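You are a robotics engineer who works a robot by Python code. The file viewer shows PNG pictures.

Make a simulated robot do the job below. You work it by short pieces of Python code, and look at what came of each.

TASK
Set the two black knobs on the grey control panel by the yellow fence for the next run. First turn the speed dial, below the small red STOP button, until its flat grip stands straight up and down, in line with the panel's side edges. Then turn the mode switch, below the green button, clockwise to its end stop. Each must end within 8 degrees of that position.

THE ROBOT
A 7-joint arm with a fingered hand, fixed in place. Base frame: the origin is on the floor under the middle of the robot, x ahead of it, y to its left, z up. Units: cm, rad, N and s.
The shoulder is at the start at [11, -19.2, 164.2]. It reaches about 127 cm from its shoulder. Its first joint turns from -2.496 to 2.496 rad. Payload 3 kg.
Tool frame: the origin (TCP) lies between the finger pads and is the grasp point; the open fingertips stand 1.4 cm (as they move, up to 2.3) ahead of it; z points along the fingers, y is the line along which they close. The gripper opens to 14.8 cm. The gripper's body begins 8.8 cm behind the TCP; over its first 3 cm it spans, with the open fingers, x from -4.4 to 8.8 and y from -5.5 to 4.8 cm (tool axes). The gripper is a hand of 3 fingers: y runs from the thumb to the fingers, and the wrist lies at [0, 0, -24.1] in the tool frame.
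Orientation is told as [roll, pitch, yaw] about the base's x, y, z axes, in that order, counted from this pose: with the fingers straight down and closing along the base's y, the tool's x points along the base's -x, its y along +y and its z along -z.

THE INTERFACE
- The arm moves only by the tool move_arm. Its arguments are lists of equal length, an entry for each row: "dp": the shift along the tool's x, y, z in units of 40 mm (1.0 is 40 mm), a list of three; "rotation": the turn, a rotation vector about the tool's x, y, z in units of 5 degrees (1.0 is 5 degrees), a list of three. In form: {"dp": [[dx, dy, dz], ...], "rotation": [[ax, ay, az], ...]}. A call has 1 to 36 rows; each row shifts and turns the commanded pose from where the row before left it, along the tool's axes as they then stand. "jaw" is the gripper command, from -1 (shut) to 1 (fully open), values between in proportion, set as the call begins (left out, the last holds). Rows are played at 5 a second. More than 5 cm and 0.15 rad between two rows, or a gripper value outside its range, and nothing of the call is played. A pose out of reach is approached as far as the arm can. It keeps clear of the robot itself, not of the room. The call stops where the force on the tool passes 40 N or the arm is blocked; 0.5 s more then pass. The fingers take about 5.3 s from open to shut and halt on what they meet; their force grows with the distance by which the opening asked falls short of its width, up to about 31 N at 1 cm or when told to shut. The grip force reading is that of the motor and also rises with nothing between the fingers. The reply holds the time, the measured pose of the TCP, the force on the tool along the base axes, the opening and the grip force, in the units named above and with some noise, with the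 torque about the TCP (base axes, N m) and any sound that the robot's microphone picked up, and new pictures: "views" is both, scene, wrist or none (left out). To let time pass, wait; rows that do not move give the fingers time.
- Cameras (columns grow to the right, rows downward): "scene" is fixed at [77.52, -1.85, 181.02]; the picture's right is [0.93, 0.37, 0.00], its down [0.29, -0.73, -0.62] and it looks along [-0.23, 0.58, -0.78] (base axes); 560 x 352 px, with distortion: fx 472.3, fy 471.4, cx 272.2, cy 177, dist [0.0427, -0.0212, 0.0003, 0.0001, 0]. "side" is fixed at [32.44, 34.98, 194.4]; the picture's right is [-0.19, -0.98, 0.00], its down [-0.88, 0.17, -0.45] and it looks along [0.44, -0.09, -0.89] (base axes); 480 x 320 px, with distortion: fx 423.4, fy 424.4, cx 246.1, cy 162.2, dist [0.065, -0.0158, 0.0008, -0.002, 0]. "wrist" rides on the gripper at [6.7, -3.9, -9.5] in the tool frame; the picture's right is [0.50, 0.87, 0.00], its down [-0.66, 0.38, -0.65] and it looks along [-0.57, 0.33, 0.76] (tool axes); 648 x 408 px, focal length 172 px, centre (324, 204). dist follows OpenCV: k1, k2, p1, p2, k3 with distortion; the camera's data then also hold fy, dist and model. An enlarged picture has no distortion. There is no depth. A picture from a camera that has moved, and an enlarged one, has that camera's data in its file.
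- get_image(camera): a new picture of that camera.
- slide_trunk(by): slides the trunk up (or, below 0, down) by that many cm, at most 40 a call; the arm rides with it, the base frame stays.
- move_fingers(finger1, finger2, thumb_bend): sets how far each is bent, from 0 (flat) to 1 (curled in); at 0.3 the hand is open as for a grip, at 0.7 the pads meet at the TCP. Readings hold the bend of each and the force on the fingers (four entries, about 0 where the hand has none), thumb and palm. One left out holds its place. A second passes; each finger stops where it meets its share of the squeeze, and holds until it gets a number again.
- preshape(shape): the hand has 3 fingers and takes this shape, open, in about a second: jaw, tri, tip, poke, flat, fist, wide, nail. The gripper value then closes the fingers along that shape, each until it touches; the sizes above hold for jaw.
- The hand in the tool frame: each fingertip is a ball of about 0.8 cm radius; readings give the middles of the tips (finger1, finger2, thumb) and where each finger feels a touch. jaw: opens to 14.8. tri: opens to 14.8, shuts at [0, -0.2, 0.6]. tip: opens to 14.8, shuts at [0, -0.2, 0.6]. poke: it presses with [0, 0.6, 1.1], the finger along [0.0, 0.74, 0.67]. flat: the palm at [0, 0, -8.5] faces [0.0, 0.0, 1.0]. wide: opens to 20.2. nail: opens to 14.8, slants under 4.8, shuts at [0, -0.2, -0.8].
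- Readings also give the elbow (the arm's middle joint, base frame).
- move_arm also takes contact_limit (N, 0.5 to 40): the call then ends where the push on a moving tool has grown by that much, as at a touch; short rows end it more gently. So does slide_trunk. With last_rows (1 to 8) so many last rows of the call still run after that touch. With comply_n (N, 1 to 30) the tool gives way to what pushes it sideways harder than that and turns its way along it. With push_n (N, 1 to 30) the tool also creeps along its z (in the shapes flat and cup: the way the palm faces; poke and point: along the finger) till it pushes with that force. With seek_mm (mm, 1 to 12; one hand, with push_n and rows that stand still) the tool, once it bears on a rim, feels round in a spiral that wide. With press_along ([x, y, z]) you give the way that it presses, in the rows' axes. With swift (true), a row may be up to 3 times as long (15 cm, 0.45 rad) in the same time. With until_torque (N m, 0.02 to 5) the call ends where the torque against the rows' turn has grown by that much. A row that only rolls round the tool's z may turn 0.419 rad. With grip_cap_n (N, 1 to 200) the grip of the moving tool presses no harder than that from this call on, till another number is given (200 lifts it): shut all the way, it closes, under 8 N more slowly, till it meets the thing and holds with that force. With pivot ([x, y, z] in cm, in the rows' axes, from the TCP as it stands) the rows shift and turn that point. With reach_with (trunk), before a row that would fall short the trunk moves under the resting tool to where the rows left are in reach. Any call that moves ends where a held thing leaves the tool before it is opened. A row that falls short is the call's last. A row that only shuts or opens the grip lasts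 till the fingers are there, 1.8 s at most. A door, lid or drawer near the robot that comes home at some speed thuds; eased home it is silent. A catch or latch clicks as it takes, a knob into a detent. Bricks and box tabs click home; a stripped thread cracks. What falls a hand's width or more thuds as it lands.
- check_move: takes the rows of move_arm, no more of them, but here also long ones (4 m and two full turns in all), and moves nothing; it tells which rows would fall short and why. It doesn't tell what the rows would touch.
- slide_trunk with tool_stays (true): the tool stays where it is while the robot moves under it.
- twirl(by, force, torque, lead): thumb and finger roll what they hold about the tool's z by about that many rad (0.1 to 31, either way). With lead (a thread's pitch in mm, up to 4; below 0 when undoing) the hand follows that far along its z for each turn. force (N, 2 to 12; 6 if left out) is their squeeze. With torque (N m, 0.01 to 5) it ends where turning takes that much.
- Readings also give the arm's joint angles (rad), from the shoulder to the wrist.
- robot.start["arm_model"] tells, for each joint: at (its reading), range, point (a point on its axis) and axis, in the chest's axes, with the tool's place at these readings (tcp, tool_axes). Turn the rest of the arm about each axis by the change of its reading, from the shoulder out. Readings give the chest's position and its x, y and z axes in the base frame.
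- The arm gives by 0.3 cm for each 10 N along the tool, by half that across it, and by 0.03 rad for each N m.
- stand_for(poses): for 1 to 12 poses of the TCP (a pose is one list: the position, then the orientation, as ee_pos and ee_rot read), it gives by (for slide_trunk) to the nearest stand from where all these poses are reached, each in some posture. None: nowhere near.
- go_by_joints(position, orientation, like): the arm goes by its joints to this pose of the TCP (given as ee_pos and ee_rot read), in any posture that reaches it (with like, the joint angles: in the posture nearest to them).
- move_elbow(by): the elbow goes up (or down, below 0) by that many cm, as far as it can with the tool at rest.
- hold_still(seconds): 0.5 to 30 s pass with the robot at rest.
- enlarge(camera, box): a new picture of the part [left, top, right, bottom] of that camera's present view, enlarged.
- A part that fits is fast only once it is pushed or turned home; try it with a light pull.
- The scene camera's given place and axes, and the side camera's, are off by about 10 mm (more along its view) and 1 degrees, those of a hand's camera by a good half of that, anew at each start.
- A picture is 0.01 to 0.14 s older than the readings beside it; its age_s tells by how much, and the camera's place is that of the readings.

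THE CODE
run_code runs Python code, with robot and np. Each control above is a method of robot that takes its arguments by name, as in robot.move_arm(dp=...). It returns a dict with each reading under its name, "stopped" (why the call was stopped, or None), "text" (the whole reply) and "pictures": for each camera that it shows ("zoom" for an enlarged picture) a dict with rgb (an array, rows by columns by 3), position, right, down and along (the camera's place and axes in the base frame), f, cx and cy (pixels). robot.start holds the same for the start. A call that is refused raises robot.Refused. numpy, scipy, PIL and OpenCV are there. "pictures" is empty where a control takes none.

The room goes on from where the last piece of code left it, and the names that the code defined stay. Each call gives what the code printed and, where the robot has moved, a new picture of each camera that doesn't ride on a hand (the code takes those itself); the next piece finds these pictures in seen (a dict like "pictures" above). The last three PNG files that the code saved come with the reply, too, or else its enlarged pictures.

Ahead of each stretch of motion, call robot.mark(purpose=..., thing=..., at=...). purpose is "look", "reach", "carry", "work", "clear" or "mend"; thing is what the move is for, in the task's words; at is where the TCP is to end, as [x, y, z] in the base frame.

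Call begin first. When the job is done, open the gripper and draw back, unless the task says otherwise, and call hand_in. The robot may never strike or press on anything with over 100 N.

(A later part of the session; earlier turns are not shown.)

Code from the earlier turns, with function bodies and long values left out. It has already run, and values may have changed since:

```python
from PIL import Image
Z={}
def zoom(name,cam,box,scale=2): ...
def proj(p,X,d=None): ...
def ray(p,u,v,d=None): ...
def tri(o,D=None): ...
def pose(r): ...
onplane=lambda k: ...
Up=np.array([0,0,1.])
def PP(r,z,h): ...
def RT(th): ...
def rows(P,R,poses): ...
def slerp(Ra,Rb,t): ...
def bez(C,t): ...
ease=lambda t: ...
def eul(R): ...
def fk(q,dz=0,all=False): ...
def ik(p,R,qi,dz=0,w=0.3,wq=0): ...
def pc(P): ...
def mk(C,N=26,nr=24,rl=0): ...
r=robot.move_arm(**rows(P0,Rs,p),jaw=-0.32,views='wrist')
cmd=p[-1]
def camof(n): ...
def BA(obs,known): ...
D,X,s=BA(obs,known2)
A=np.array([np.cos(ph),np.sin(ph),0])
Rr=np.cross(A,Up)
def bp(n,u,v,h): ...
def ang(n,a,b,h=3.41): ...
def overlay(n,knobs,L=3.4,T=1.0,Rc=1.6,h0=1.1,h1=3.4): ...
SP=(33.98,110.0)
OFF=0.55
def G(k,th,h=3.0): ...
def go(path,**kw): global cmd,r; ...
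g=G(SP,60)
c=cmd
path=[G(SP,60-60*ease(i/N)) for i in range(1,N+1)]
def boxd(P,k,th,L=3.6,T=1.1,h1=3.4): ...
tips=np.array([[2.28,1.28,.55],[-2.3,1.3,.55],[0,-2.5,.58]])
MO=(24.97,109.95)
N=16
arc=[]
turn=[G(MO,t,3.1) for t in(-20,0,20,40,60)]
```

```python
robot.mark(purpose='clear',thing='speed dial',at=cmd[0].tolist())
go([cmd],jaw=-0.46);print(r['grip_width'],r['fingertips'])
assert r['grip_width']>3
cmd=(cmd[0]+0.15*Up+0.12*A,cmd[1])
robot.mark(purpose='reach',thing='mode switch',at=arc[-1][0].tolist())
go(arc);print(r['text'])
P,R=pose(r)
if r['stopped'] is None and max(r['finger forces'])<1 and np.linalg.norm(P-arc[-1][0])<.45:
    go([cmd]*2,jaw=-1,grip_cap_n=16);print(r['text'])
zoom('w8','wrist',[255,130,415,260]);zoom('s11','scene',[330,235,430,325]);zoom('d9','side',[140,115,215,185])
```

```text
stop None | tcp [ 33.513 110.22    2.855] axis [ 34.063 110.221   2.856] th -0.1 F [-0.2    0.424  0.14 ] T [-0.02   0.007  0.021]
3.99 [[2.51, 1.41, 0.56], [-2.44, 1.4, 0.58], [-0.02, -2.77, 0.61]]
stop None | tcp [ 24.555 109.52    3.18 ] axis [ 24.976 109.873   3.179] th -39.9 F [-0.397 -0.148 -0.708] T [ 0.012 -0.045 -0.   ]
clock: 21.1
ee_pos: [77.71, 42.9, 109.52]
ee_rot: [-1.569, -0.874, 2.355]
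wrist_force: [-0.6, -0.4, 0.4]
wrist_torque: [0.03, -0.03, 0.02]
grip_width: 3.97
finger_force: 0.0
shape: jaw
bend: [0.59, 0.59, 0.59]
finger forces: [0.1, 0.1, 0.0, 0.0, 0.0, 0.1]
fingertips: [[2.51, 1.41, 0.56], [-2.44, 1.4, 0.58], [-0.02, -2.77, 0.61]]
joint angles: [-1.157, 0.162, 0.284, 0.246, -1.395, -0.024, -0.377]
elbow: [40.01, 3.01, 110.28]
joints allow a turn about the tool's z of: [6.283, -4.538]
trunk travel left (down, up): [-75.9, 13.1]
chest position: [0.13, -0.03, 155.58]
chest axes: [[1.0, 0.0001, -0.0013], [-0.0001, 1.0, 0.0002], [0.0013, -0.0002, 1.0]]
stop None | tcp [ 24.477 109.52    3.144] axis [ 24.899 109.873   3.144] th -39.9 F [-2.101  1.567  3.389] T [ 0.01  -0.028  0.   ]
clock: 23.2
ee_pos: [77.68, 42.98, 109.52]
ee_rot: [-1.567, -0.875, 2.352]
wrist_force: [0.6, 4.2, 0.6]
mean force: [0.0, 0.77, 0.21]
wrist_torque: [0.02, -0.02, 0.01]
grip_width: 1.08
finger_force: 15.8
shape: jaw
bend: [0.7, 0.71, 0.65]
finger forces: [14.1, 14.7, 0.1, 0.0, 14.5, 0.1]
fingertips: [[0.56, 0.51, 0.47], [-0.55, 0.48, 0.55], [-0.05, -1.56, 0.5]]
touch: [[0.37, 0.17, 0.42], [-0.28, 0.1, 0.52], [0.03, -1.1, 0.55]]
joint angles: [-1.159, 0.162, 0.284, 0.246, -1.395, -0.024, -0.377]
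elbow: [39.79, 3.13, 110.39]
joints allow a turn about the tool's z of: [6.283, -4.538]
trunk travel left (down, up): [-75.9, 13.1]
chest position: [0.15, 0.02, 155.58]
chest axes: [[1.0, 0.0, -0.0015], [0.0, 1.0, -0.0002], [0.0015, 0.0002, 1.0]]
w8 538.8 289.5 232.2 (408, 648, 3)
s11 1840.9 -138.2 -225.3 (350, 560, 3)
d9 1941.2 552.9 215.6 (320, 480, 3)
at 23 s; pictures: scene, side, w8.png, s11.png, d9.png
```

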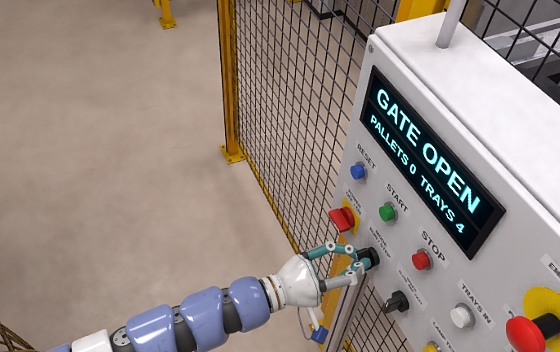

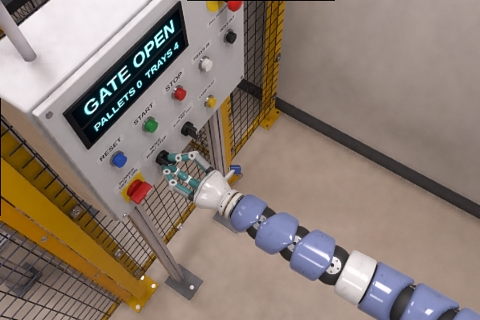

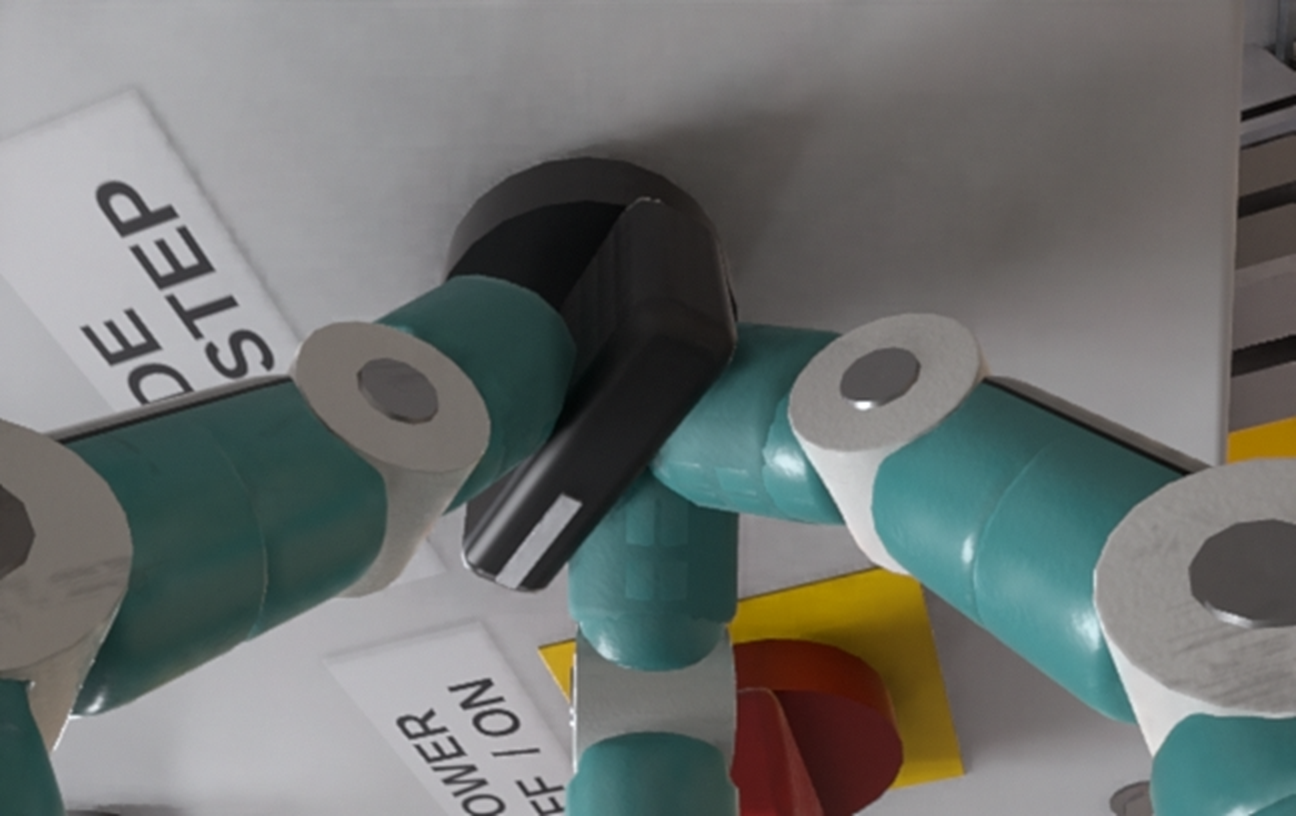

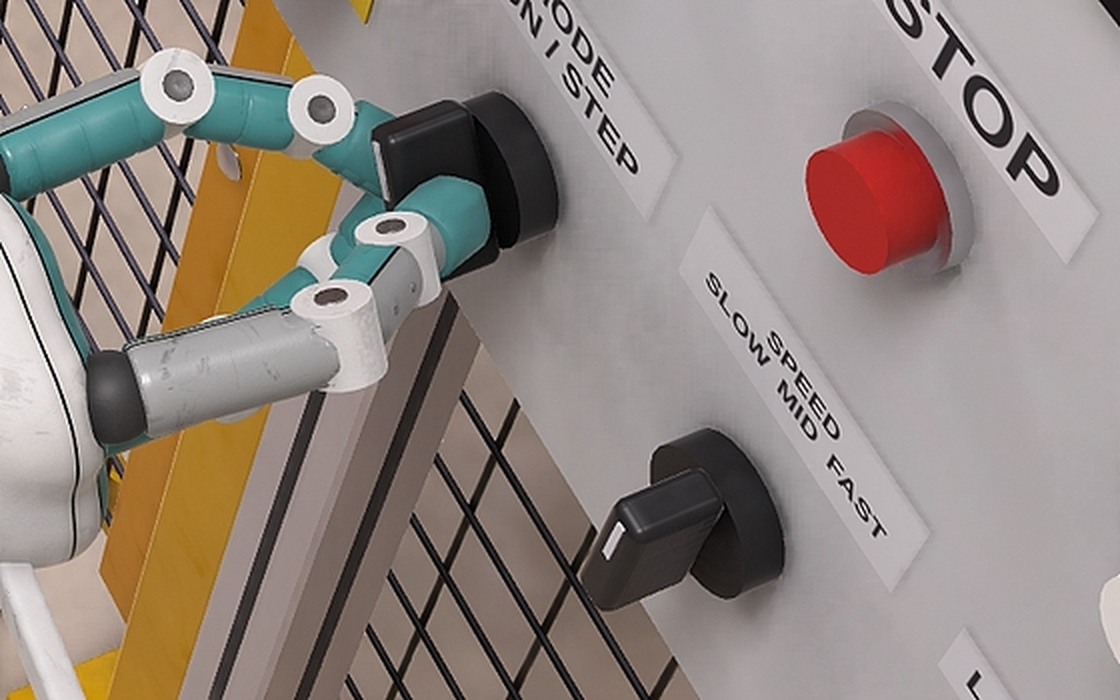

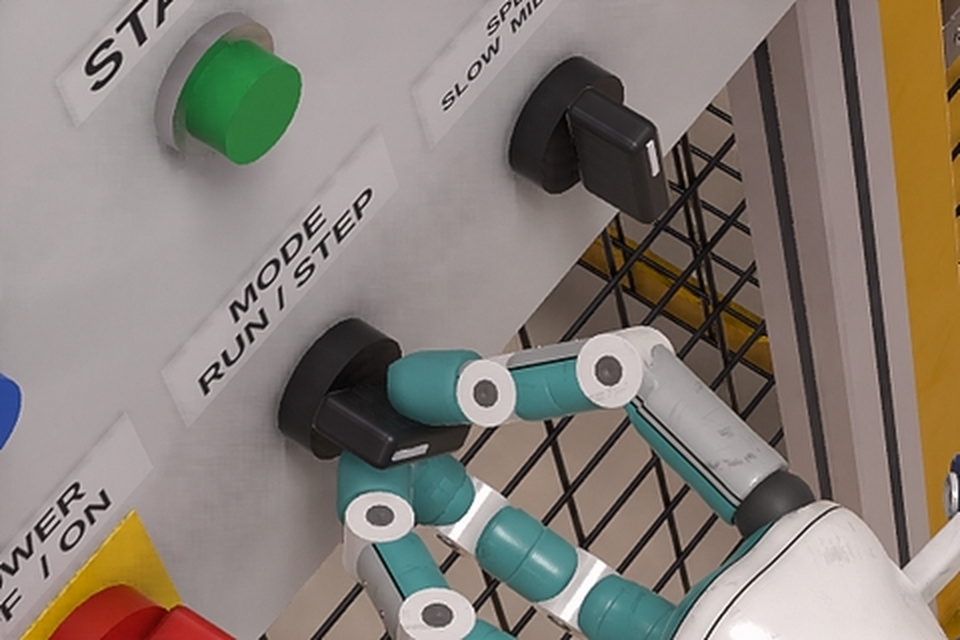

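```python
ths=[-38,-33,-26,-18,-10,-2,6,14,21,27,32,35.5,38,40,42,44,46,48,50,52]
path=[G(MO,t,3.1) for t in ths]
print(robot.check_move(**rows(*cmd,path))['text'])
robot.mark(purpose='work',thing='mode switch',at=G(MO,40,3.1)[0].tolist())
go(path,until_torque=0.2);print(r['text'])
zoom('w9','wrist',[255,130,415,260]);zoom('s12','scene',[330,235,430,325]);zoom('d10','side',[140,115,215,185])
```

```text
every row is in reach
fingertips at the last pose, as now bent (base frame): [[77.6, 43.7, 110.5], [78.2, 43.1, 111.2], [78.8, 42.4, 109.2]]
stop None | tcp [ 24.583 110.46    3.052] axis [ 24.926 110.03    3.052] th 51.4 F [-0.931  5.138  1.351] T [ 0.035 -0.01  -0.135]
clock: 28.1
ee_pos: [77.82, 42.97, 110.46]
ee_rot: [1.575, -0.674, -0.791]
wrist_force: [-0.8, 2.7, 4.6]
wrist_torque: [-0.11, -0.08, -0.03]
grip_width: 1.08
finger_force: 15.9
shape: jaw
bend: [0.7, 0.71, 0.65]
finger forces: [13.5, 20.0, 0.0, 0.0, 20.2, 0.1]
fingertips: [[0.76, 0.38, 0.48], [-0.36, 0.52, 0.51], [-0.05, -1.71, 0.5]]
touch: [[0.49, 0.04, 0.43], [-0.25, 0.08, 0.56], [0.17, -1.2, 0.48]]
joint angles: [-1.012, 0.169, 0.195, 0.269, -0.595, -0.019, 0.262]
elbow: [39.69, 3.48, 109.56]
joints allow a turn about the tool's z of: [6.283, -6.109]
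trunk travel left (down, up): [-75.9, 13.1]
chest position: [0.24, -0.06, 155.59]
chest axes: [[1.0, 0.0, -0.0011], [0.0, 1.0, 0.0], [0.0011, 0.0, 1.0]]
heard: click
w9 538.8 289.5 232.2 (408, 648, 3)
s12 1840.9 -138.2 -225.3 (350, 560, 3)
d10 1941.2 552.9 215.6 (320, 480, 3)
at 28 s; pictures: scene, side, w9.png, s12.png, d10.png
```

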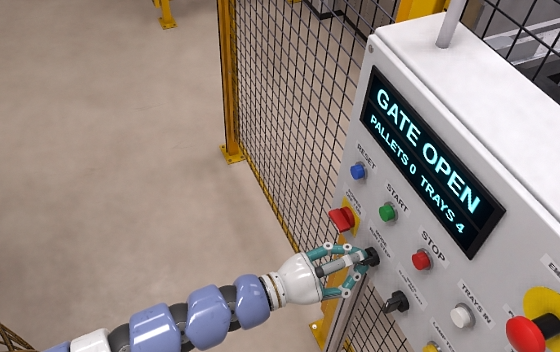

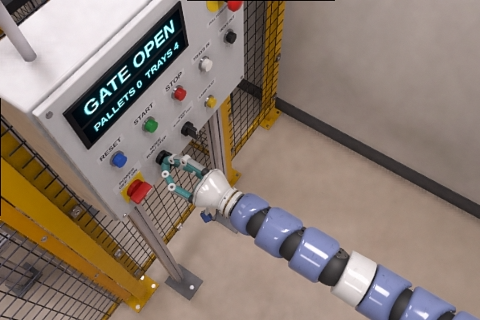

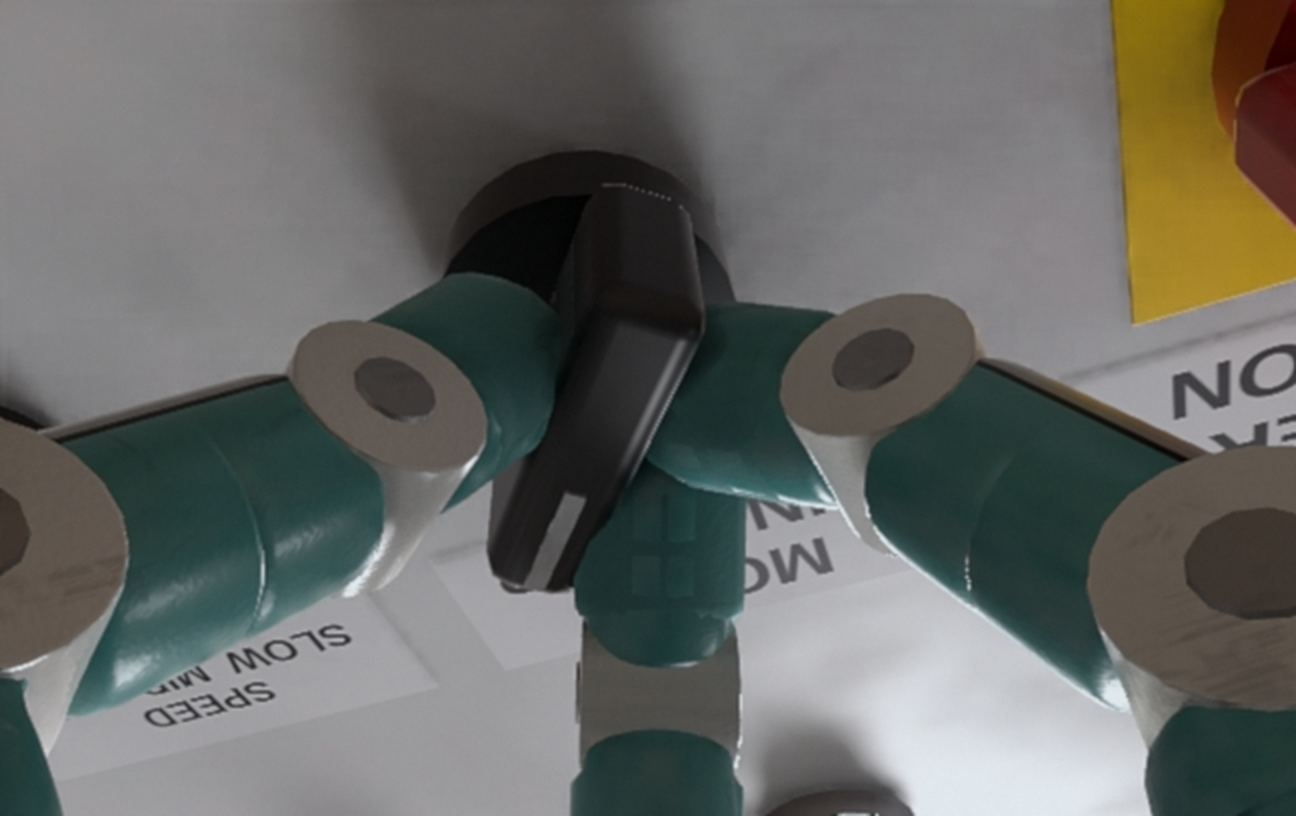

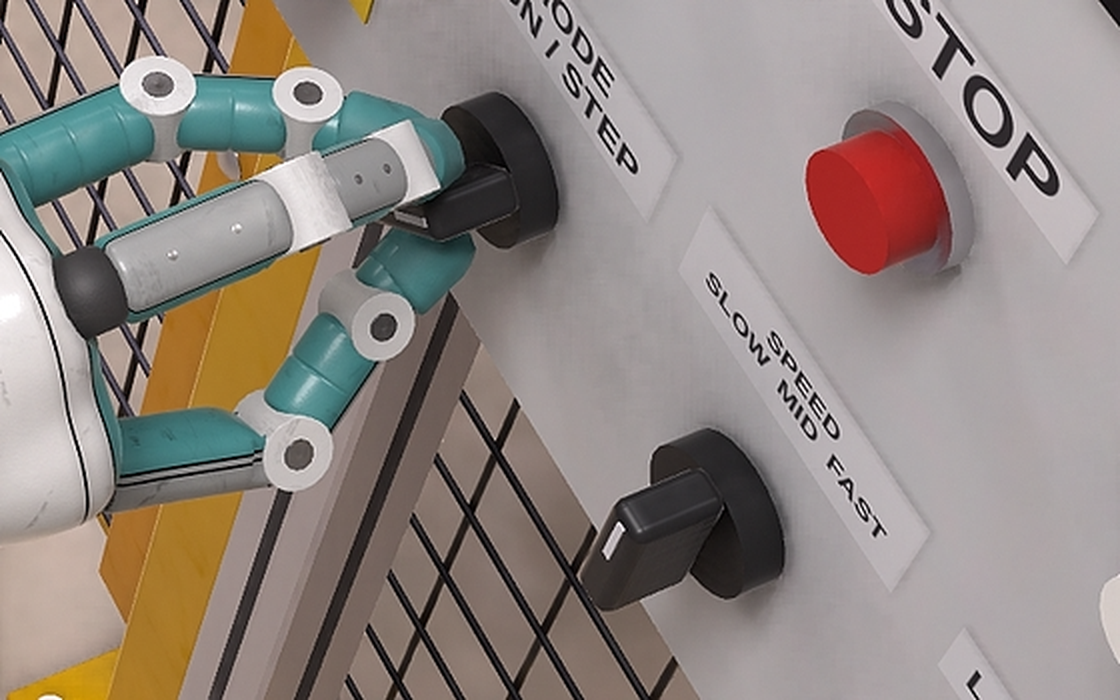

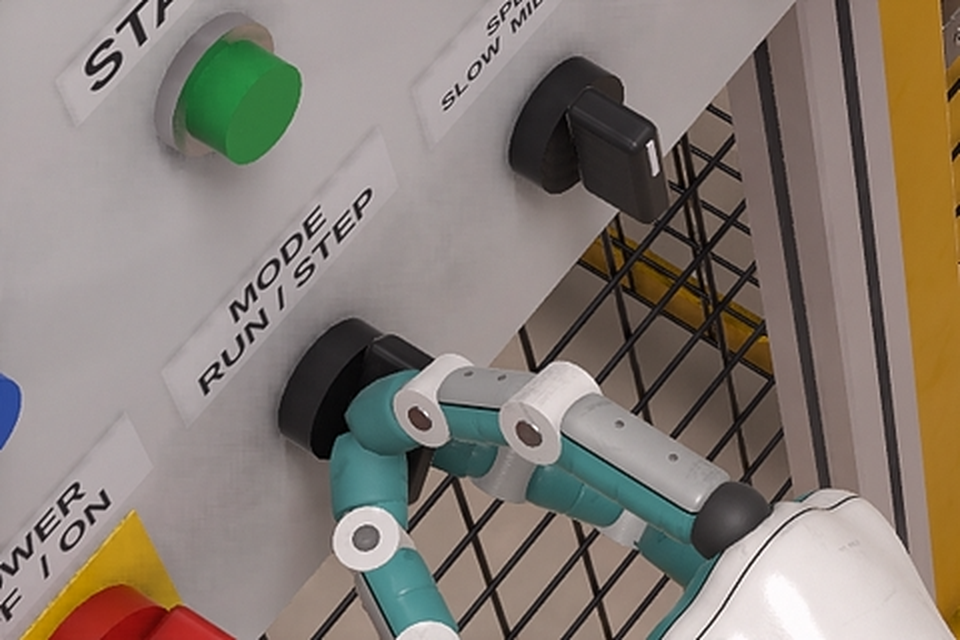

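```python
import cv2
def mark_angle(n,seed,thr=None,rad=60):
    g=Z[n]['rgb'].astype(float).min(2);g=cv2.resize(g,None,fx=2,fy=2,interpolation=cv2.INTER_CUBIC)
    u,v=seed;val=g[v-1:v+2,u-1:u+2].mean();m=(g>(thr or (val+45)/2)).astype(np.uint8)
    yy,xx=np.mgrid[:g.shape[0],:g.shape[1]];m[(xx-u)**2+(yy-v)**2>rad**2]=0
    _,l=cv2.connectedComponents(m);ys,xs=np.nonzero(l==l[v,u])
    P=np.array([bp(n,x+.5,y+.5,3.41)[:2] for x,y in zip(xs,ys)]);c=P.mean(0);d=np.linalg.svd(P-c,full_matrices=False)[2][0];d*=np.sign(d[1])
    return round(np.degrees(np.arctan2(*d)),1),c,len(xs)
print('speed start',mark_angle('w6',(540,541)));print('speed end',mark_angle('w7',(546,544)));print('mode start',mark_angle('w8',(539,540)));print('mode now',mark_angle('w9',(556,540)))
```

```text
speed start (np.float64(49.5), array([ 34.756, 110.539]), 2862)
speed end (np.float64(-11.0), array([ 33.839, 111.11 ]), 3037)
mode start (np.float64(-54.7), array([ 24.113, 110.656]), 3453)
mode now (np.float64(34.5), array([ 25.519, 110.931]), 2611)
at 28 s; pictures: none, as the robot has not moved
```

```python
print(ang('w6',(573,499),(506,586))[0],ang('w8',(571,497),(505,584))[0],ang('w9',(576,494),(533,587)))
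def rect(n,k,h=3.41,S=400,W=2.5):
    g=np.linspace(-W,W,S);p=Z[n];d=D[camof(n)]
    src=np.float32([proj(p,PP(k[0]+a,k[1]+b,h),d)/2-.5 for a,b in((-W,W),(W,W),(W,-W),(-W,-W))])
    H=cv2.getPerspectiveTransform(src,np.float32([[0,0],[S,0],[S,S],[0,S]]));return (255*(cv2.warpPerspective(p['rgb'],H,(S,S),flags=cv2.INTER_CUBIC)/255)**.6).astype(np.uint8)
def guide(im,th):
    t=np.radians(th);u=np.array([np.sin(t),-np.cos(t)]);v=np.array([np.cos(t),np.sin(t)])
    for o in(-44,0,44):cv2.line(im,tuple((200+o*v-190*u).astype(int).tolist()),tuple((200+o*v+190*u).astype(int).tolist()),(255,0,0),1,cv2.LINE_AA)
    return im
Image.fromarray(np.hstack([guide(rect('w7',SP),0),guide(rect('w8',MO),-40),guide(rect('w9',MO),40)])).save('rect.png')
```

```text
59.9 -40.5 (np.float64(40.4), array([ 25.007, 110.258,   3.41 ]), array([ 25.93 , 111.342,   3.41 ]))
at 28 s; pictures: rect.png
```

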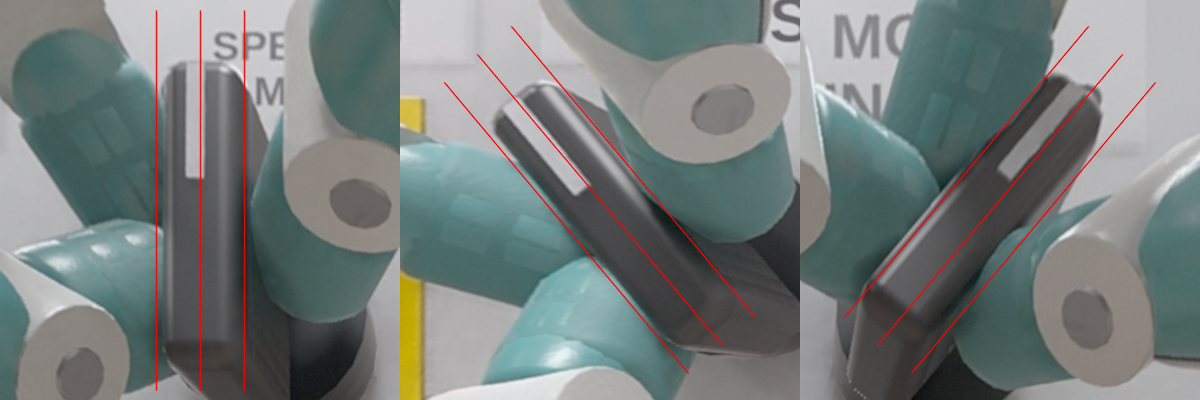

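```python
N=14;back=[G(MO,52,3.1+13.9*(0.5*ease(i/N)+0.5*(1-(1-i/N)**2))) for i in range(1,N+1)]
c=robot.check_move(**rows(*cmd,back))['text'];print(c);assert c.startswith('every')
robot.mark(purpose='clear',thing='mode switch',at=back[-1][0].tolist())
go([cmd],jaw=-0.46);print(r['grip_width'],r['finger forces'],r.get('heard'))
assert r['grip_width']>3
go(back,jaw=0.6);print(r['text'])
zoom('w10','wrist',[240,60,470,220]);zoom('s13','scene',[320,190,480,350]);zoom('d11','side',[140,115,215,175])
```

```text
every row is in reach
fingertips at the last pose, as now bent (base frame): [[67.7, 33.9, 110.2], [68.3, 33.3, 111.1], [69.0, 32.5, 109.1]]
stop None | tcp [ 24.569 110.48    3.052] axis [ 24.91  110.049   3.053] th 51.6 F [-0.884  0.32   0.074] T [ 0.013 -0.016  0.028]
4.04 [0.0, 0.0, 0.0, 0.0, 0.0, 0.0] None
stop None | tcp [ 24.713 110.44   17.131] axis [ 25.051 110.006  17.131] th 52.1 F [-0.06   0.079 -0.566] T [-0.029  0.003 -0.007]
clock: 33.6
ee_pos: [67.95, 32.93, 110.44]
ee_rot: [1.569, -0.662, -0.783]
wrist_force: [-0.4, -0.4, 0.1]
wrist_torque: [0.01, -0.02, 0.02]
grip_width: 11.47
finger_force: 0.1
shape: jaw
bend: [0.38, 0.38, 0.39]
finger forces: [0.1, 0.0, 0.1, 0.1, 0.0, 0.0]
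fingertips: [[5.81, 3.27, 0.6], [-5.75, 3.36, 0.56], [-0.08, -6.78, 0.57]]
joint angles: [-1.011, 0.031, 0.284, 0.419, -0.435, -0.11, 0.323]
elbow: [34.57, -9.22, 106.28]
joints allow a turn about the tool's z of: [5.585, -4.189]
trunk travel left (down, up): [-75.9, 13.1]
chest position: [0.2, -0.24, 155.51]
chest axes: [[1.0, 0.0, -0.001], [0.0, 1.0, 0.0006], [0.001, -0.0006, 1.0]]
w10 437.8 244.9 367.2 (408, 648, 3)
s13 1037.4 1.2 -28.5 (350, 560, 3)
d11 2266.4 605.3 251.7 (320, 480, 3)
at 34 s; pictures: scene, side, w10.png, s13.png, d11.png
```

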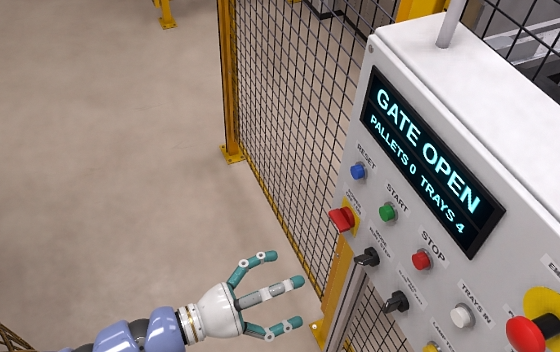

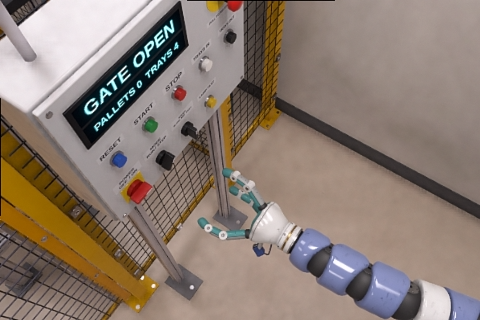

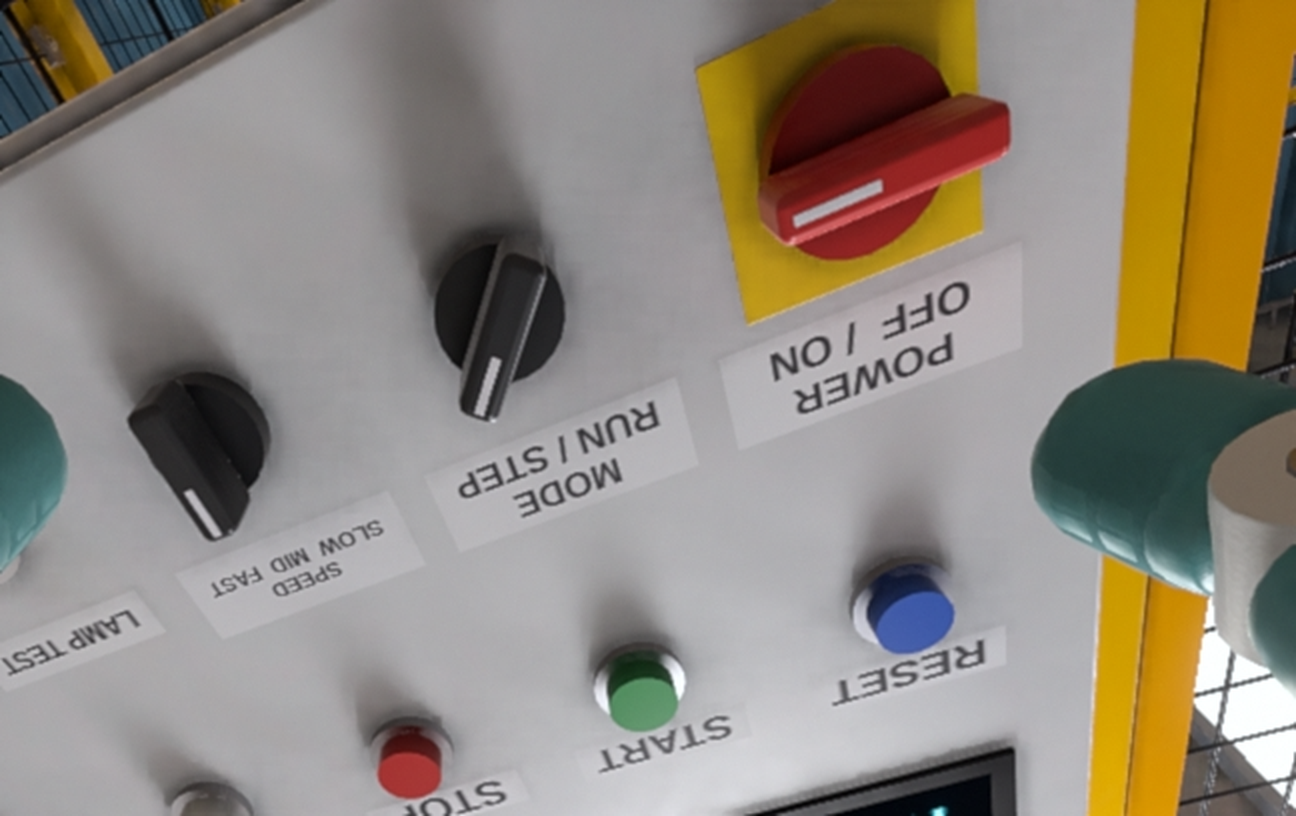

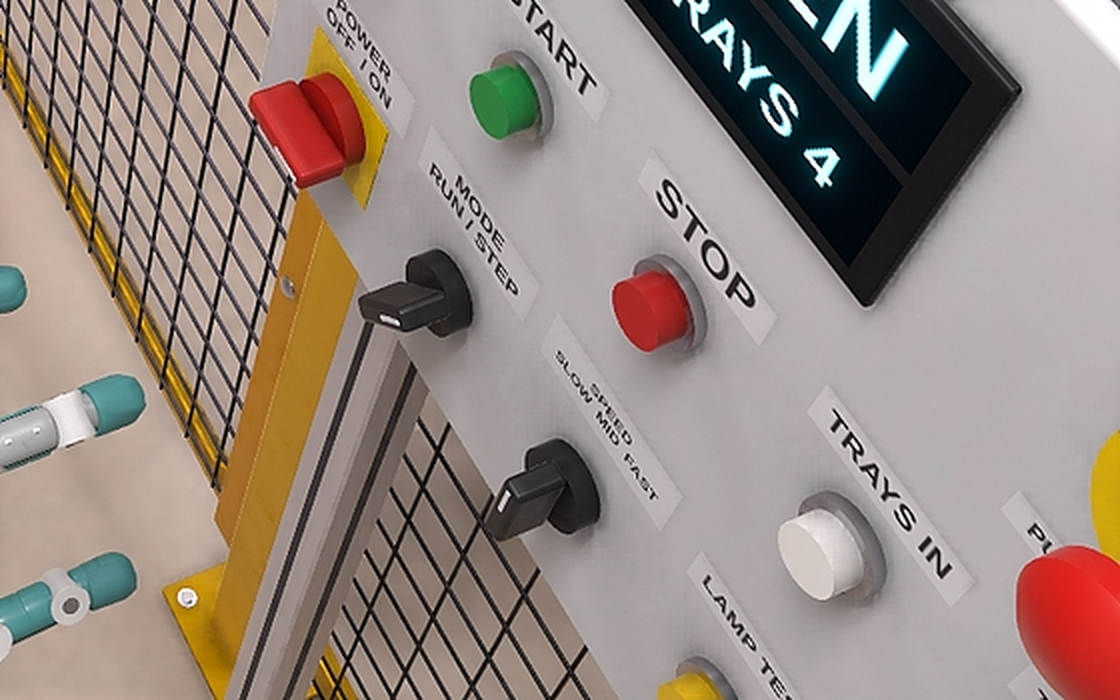

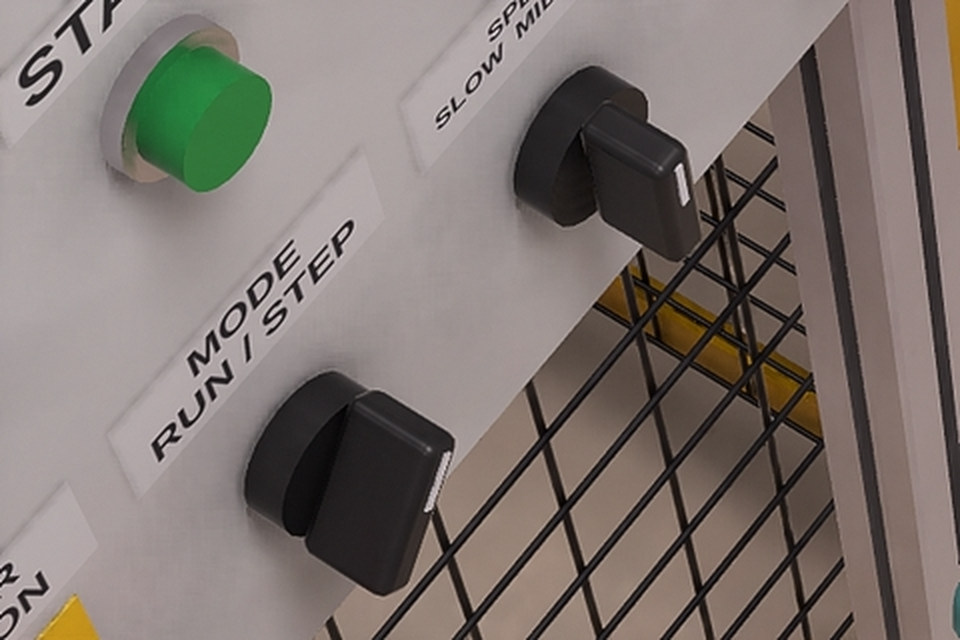

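```python
print('speed',ang('w10',(188,490),(217,536))[0],ang('d11',(687,205),(678,165))[0])
print('mode',ang('w10',(496,358),(479,416))[0],ang('d11',(428,512),(448,451))[0])
Image.fromarray(np.hstack([guide(rect('w10',MO),40),guide(rect('w10',SP),0)])).save('rect.png')
```

```text
speed 2.1 -0.9
mode 38.9 38.5
at 34 s; pictures: rect.png
```

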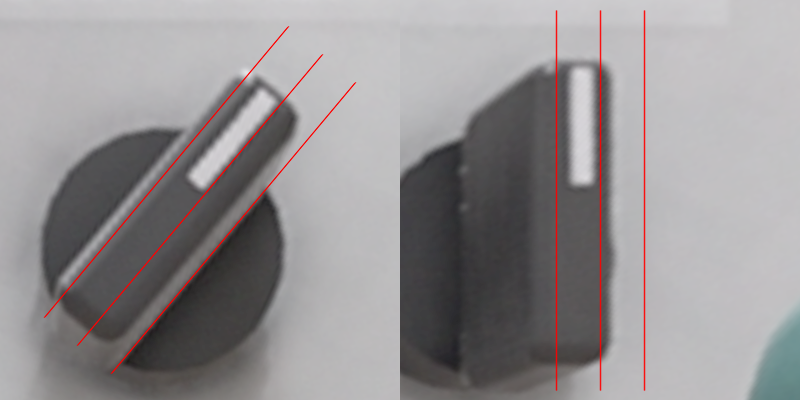

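Request:
hand_in()

```text
Handed in.
```

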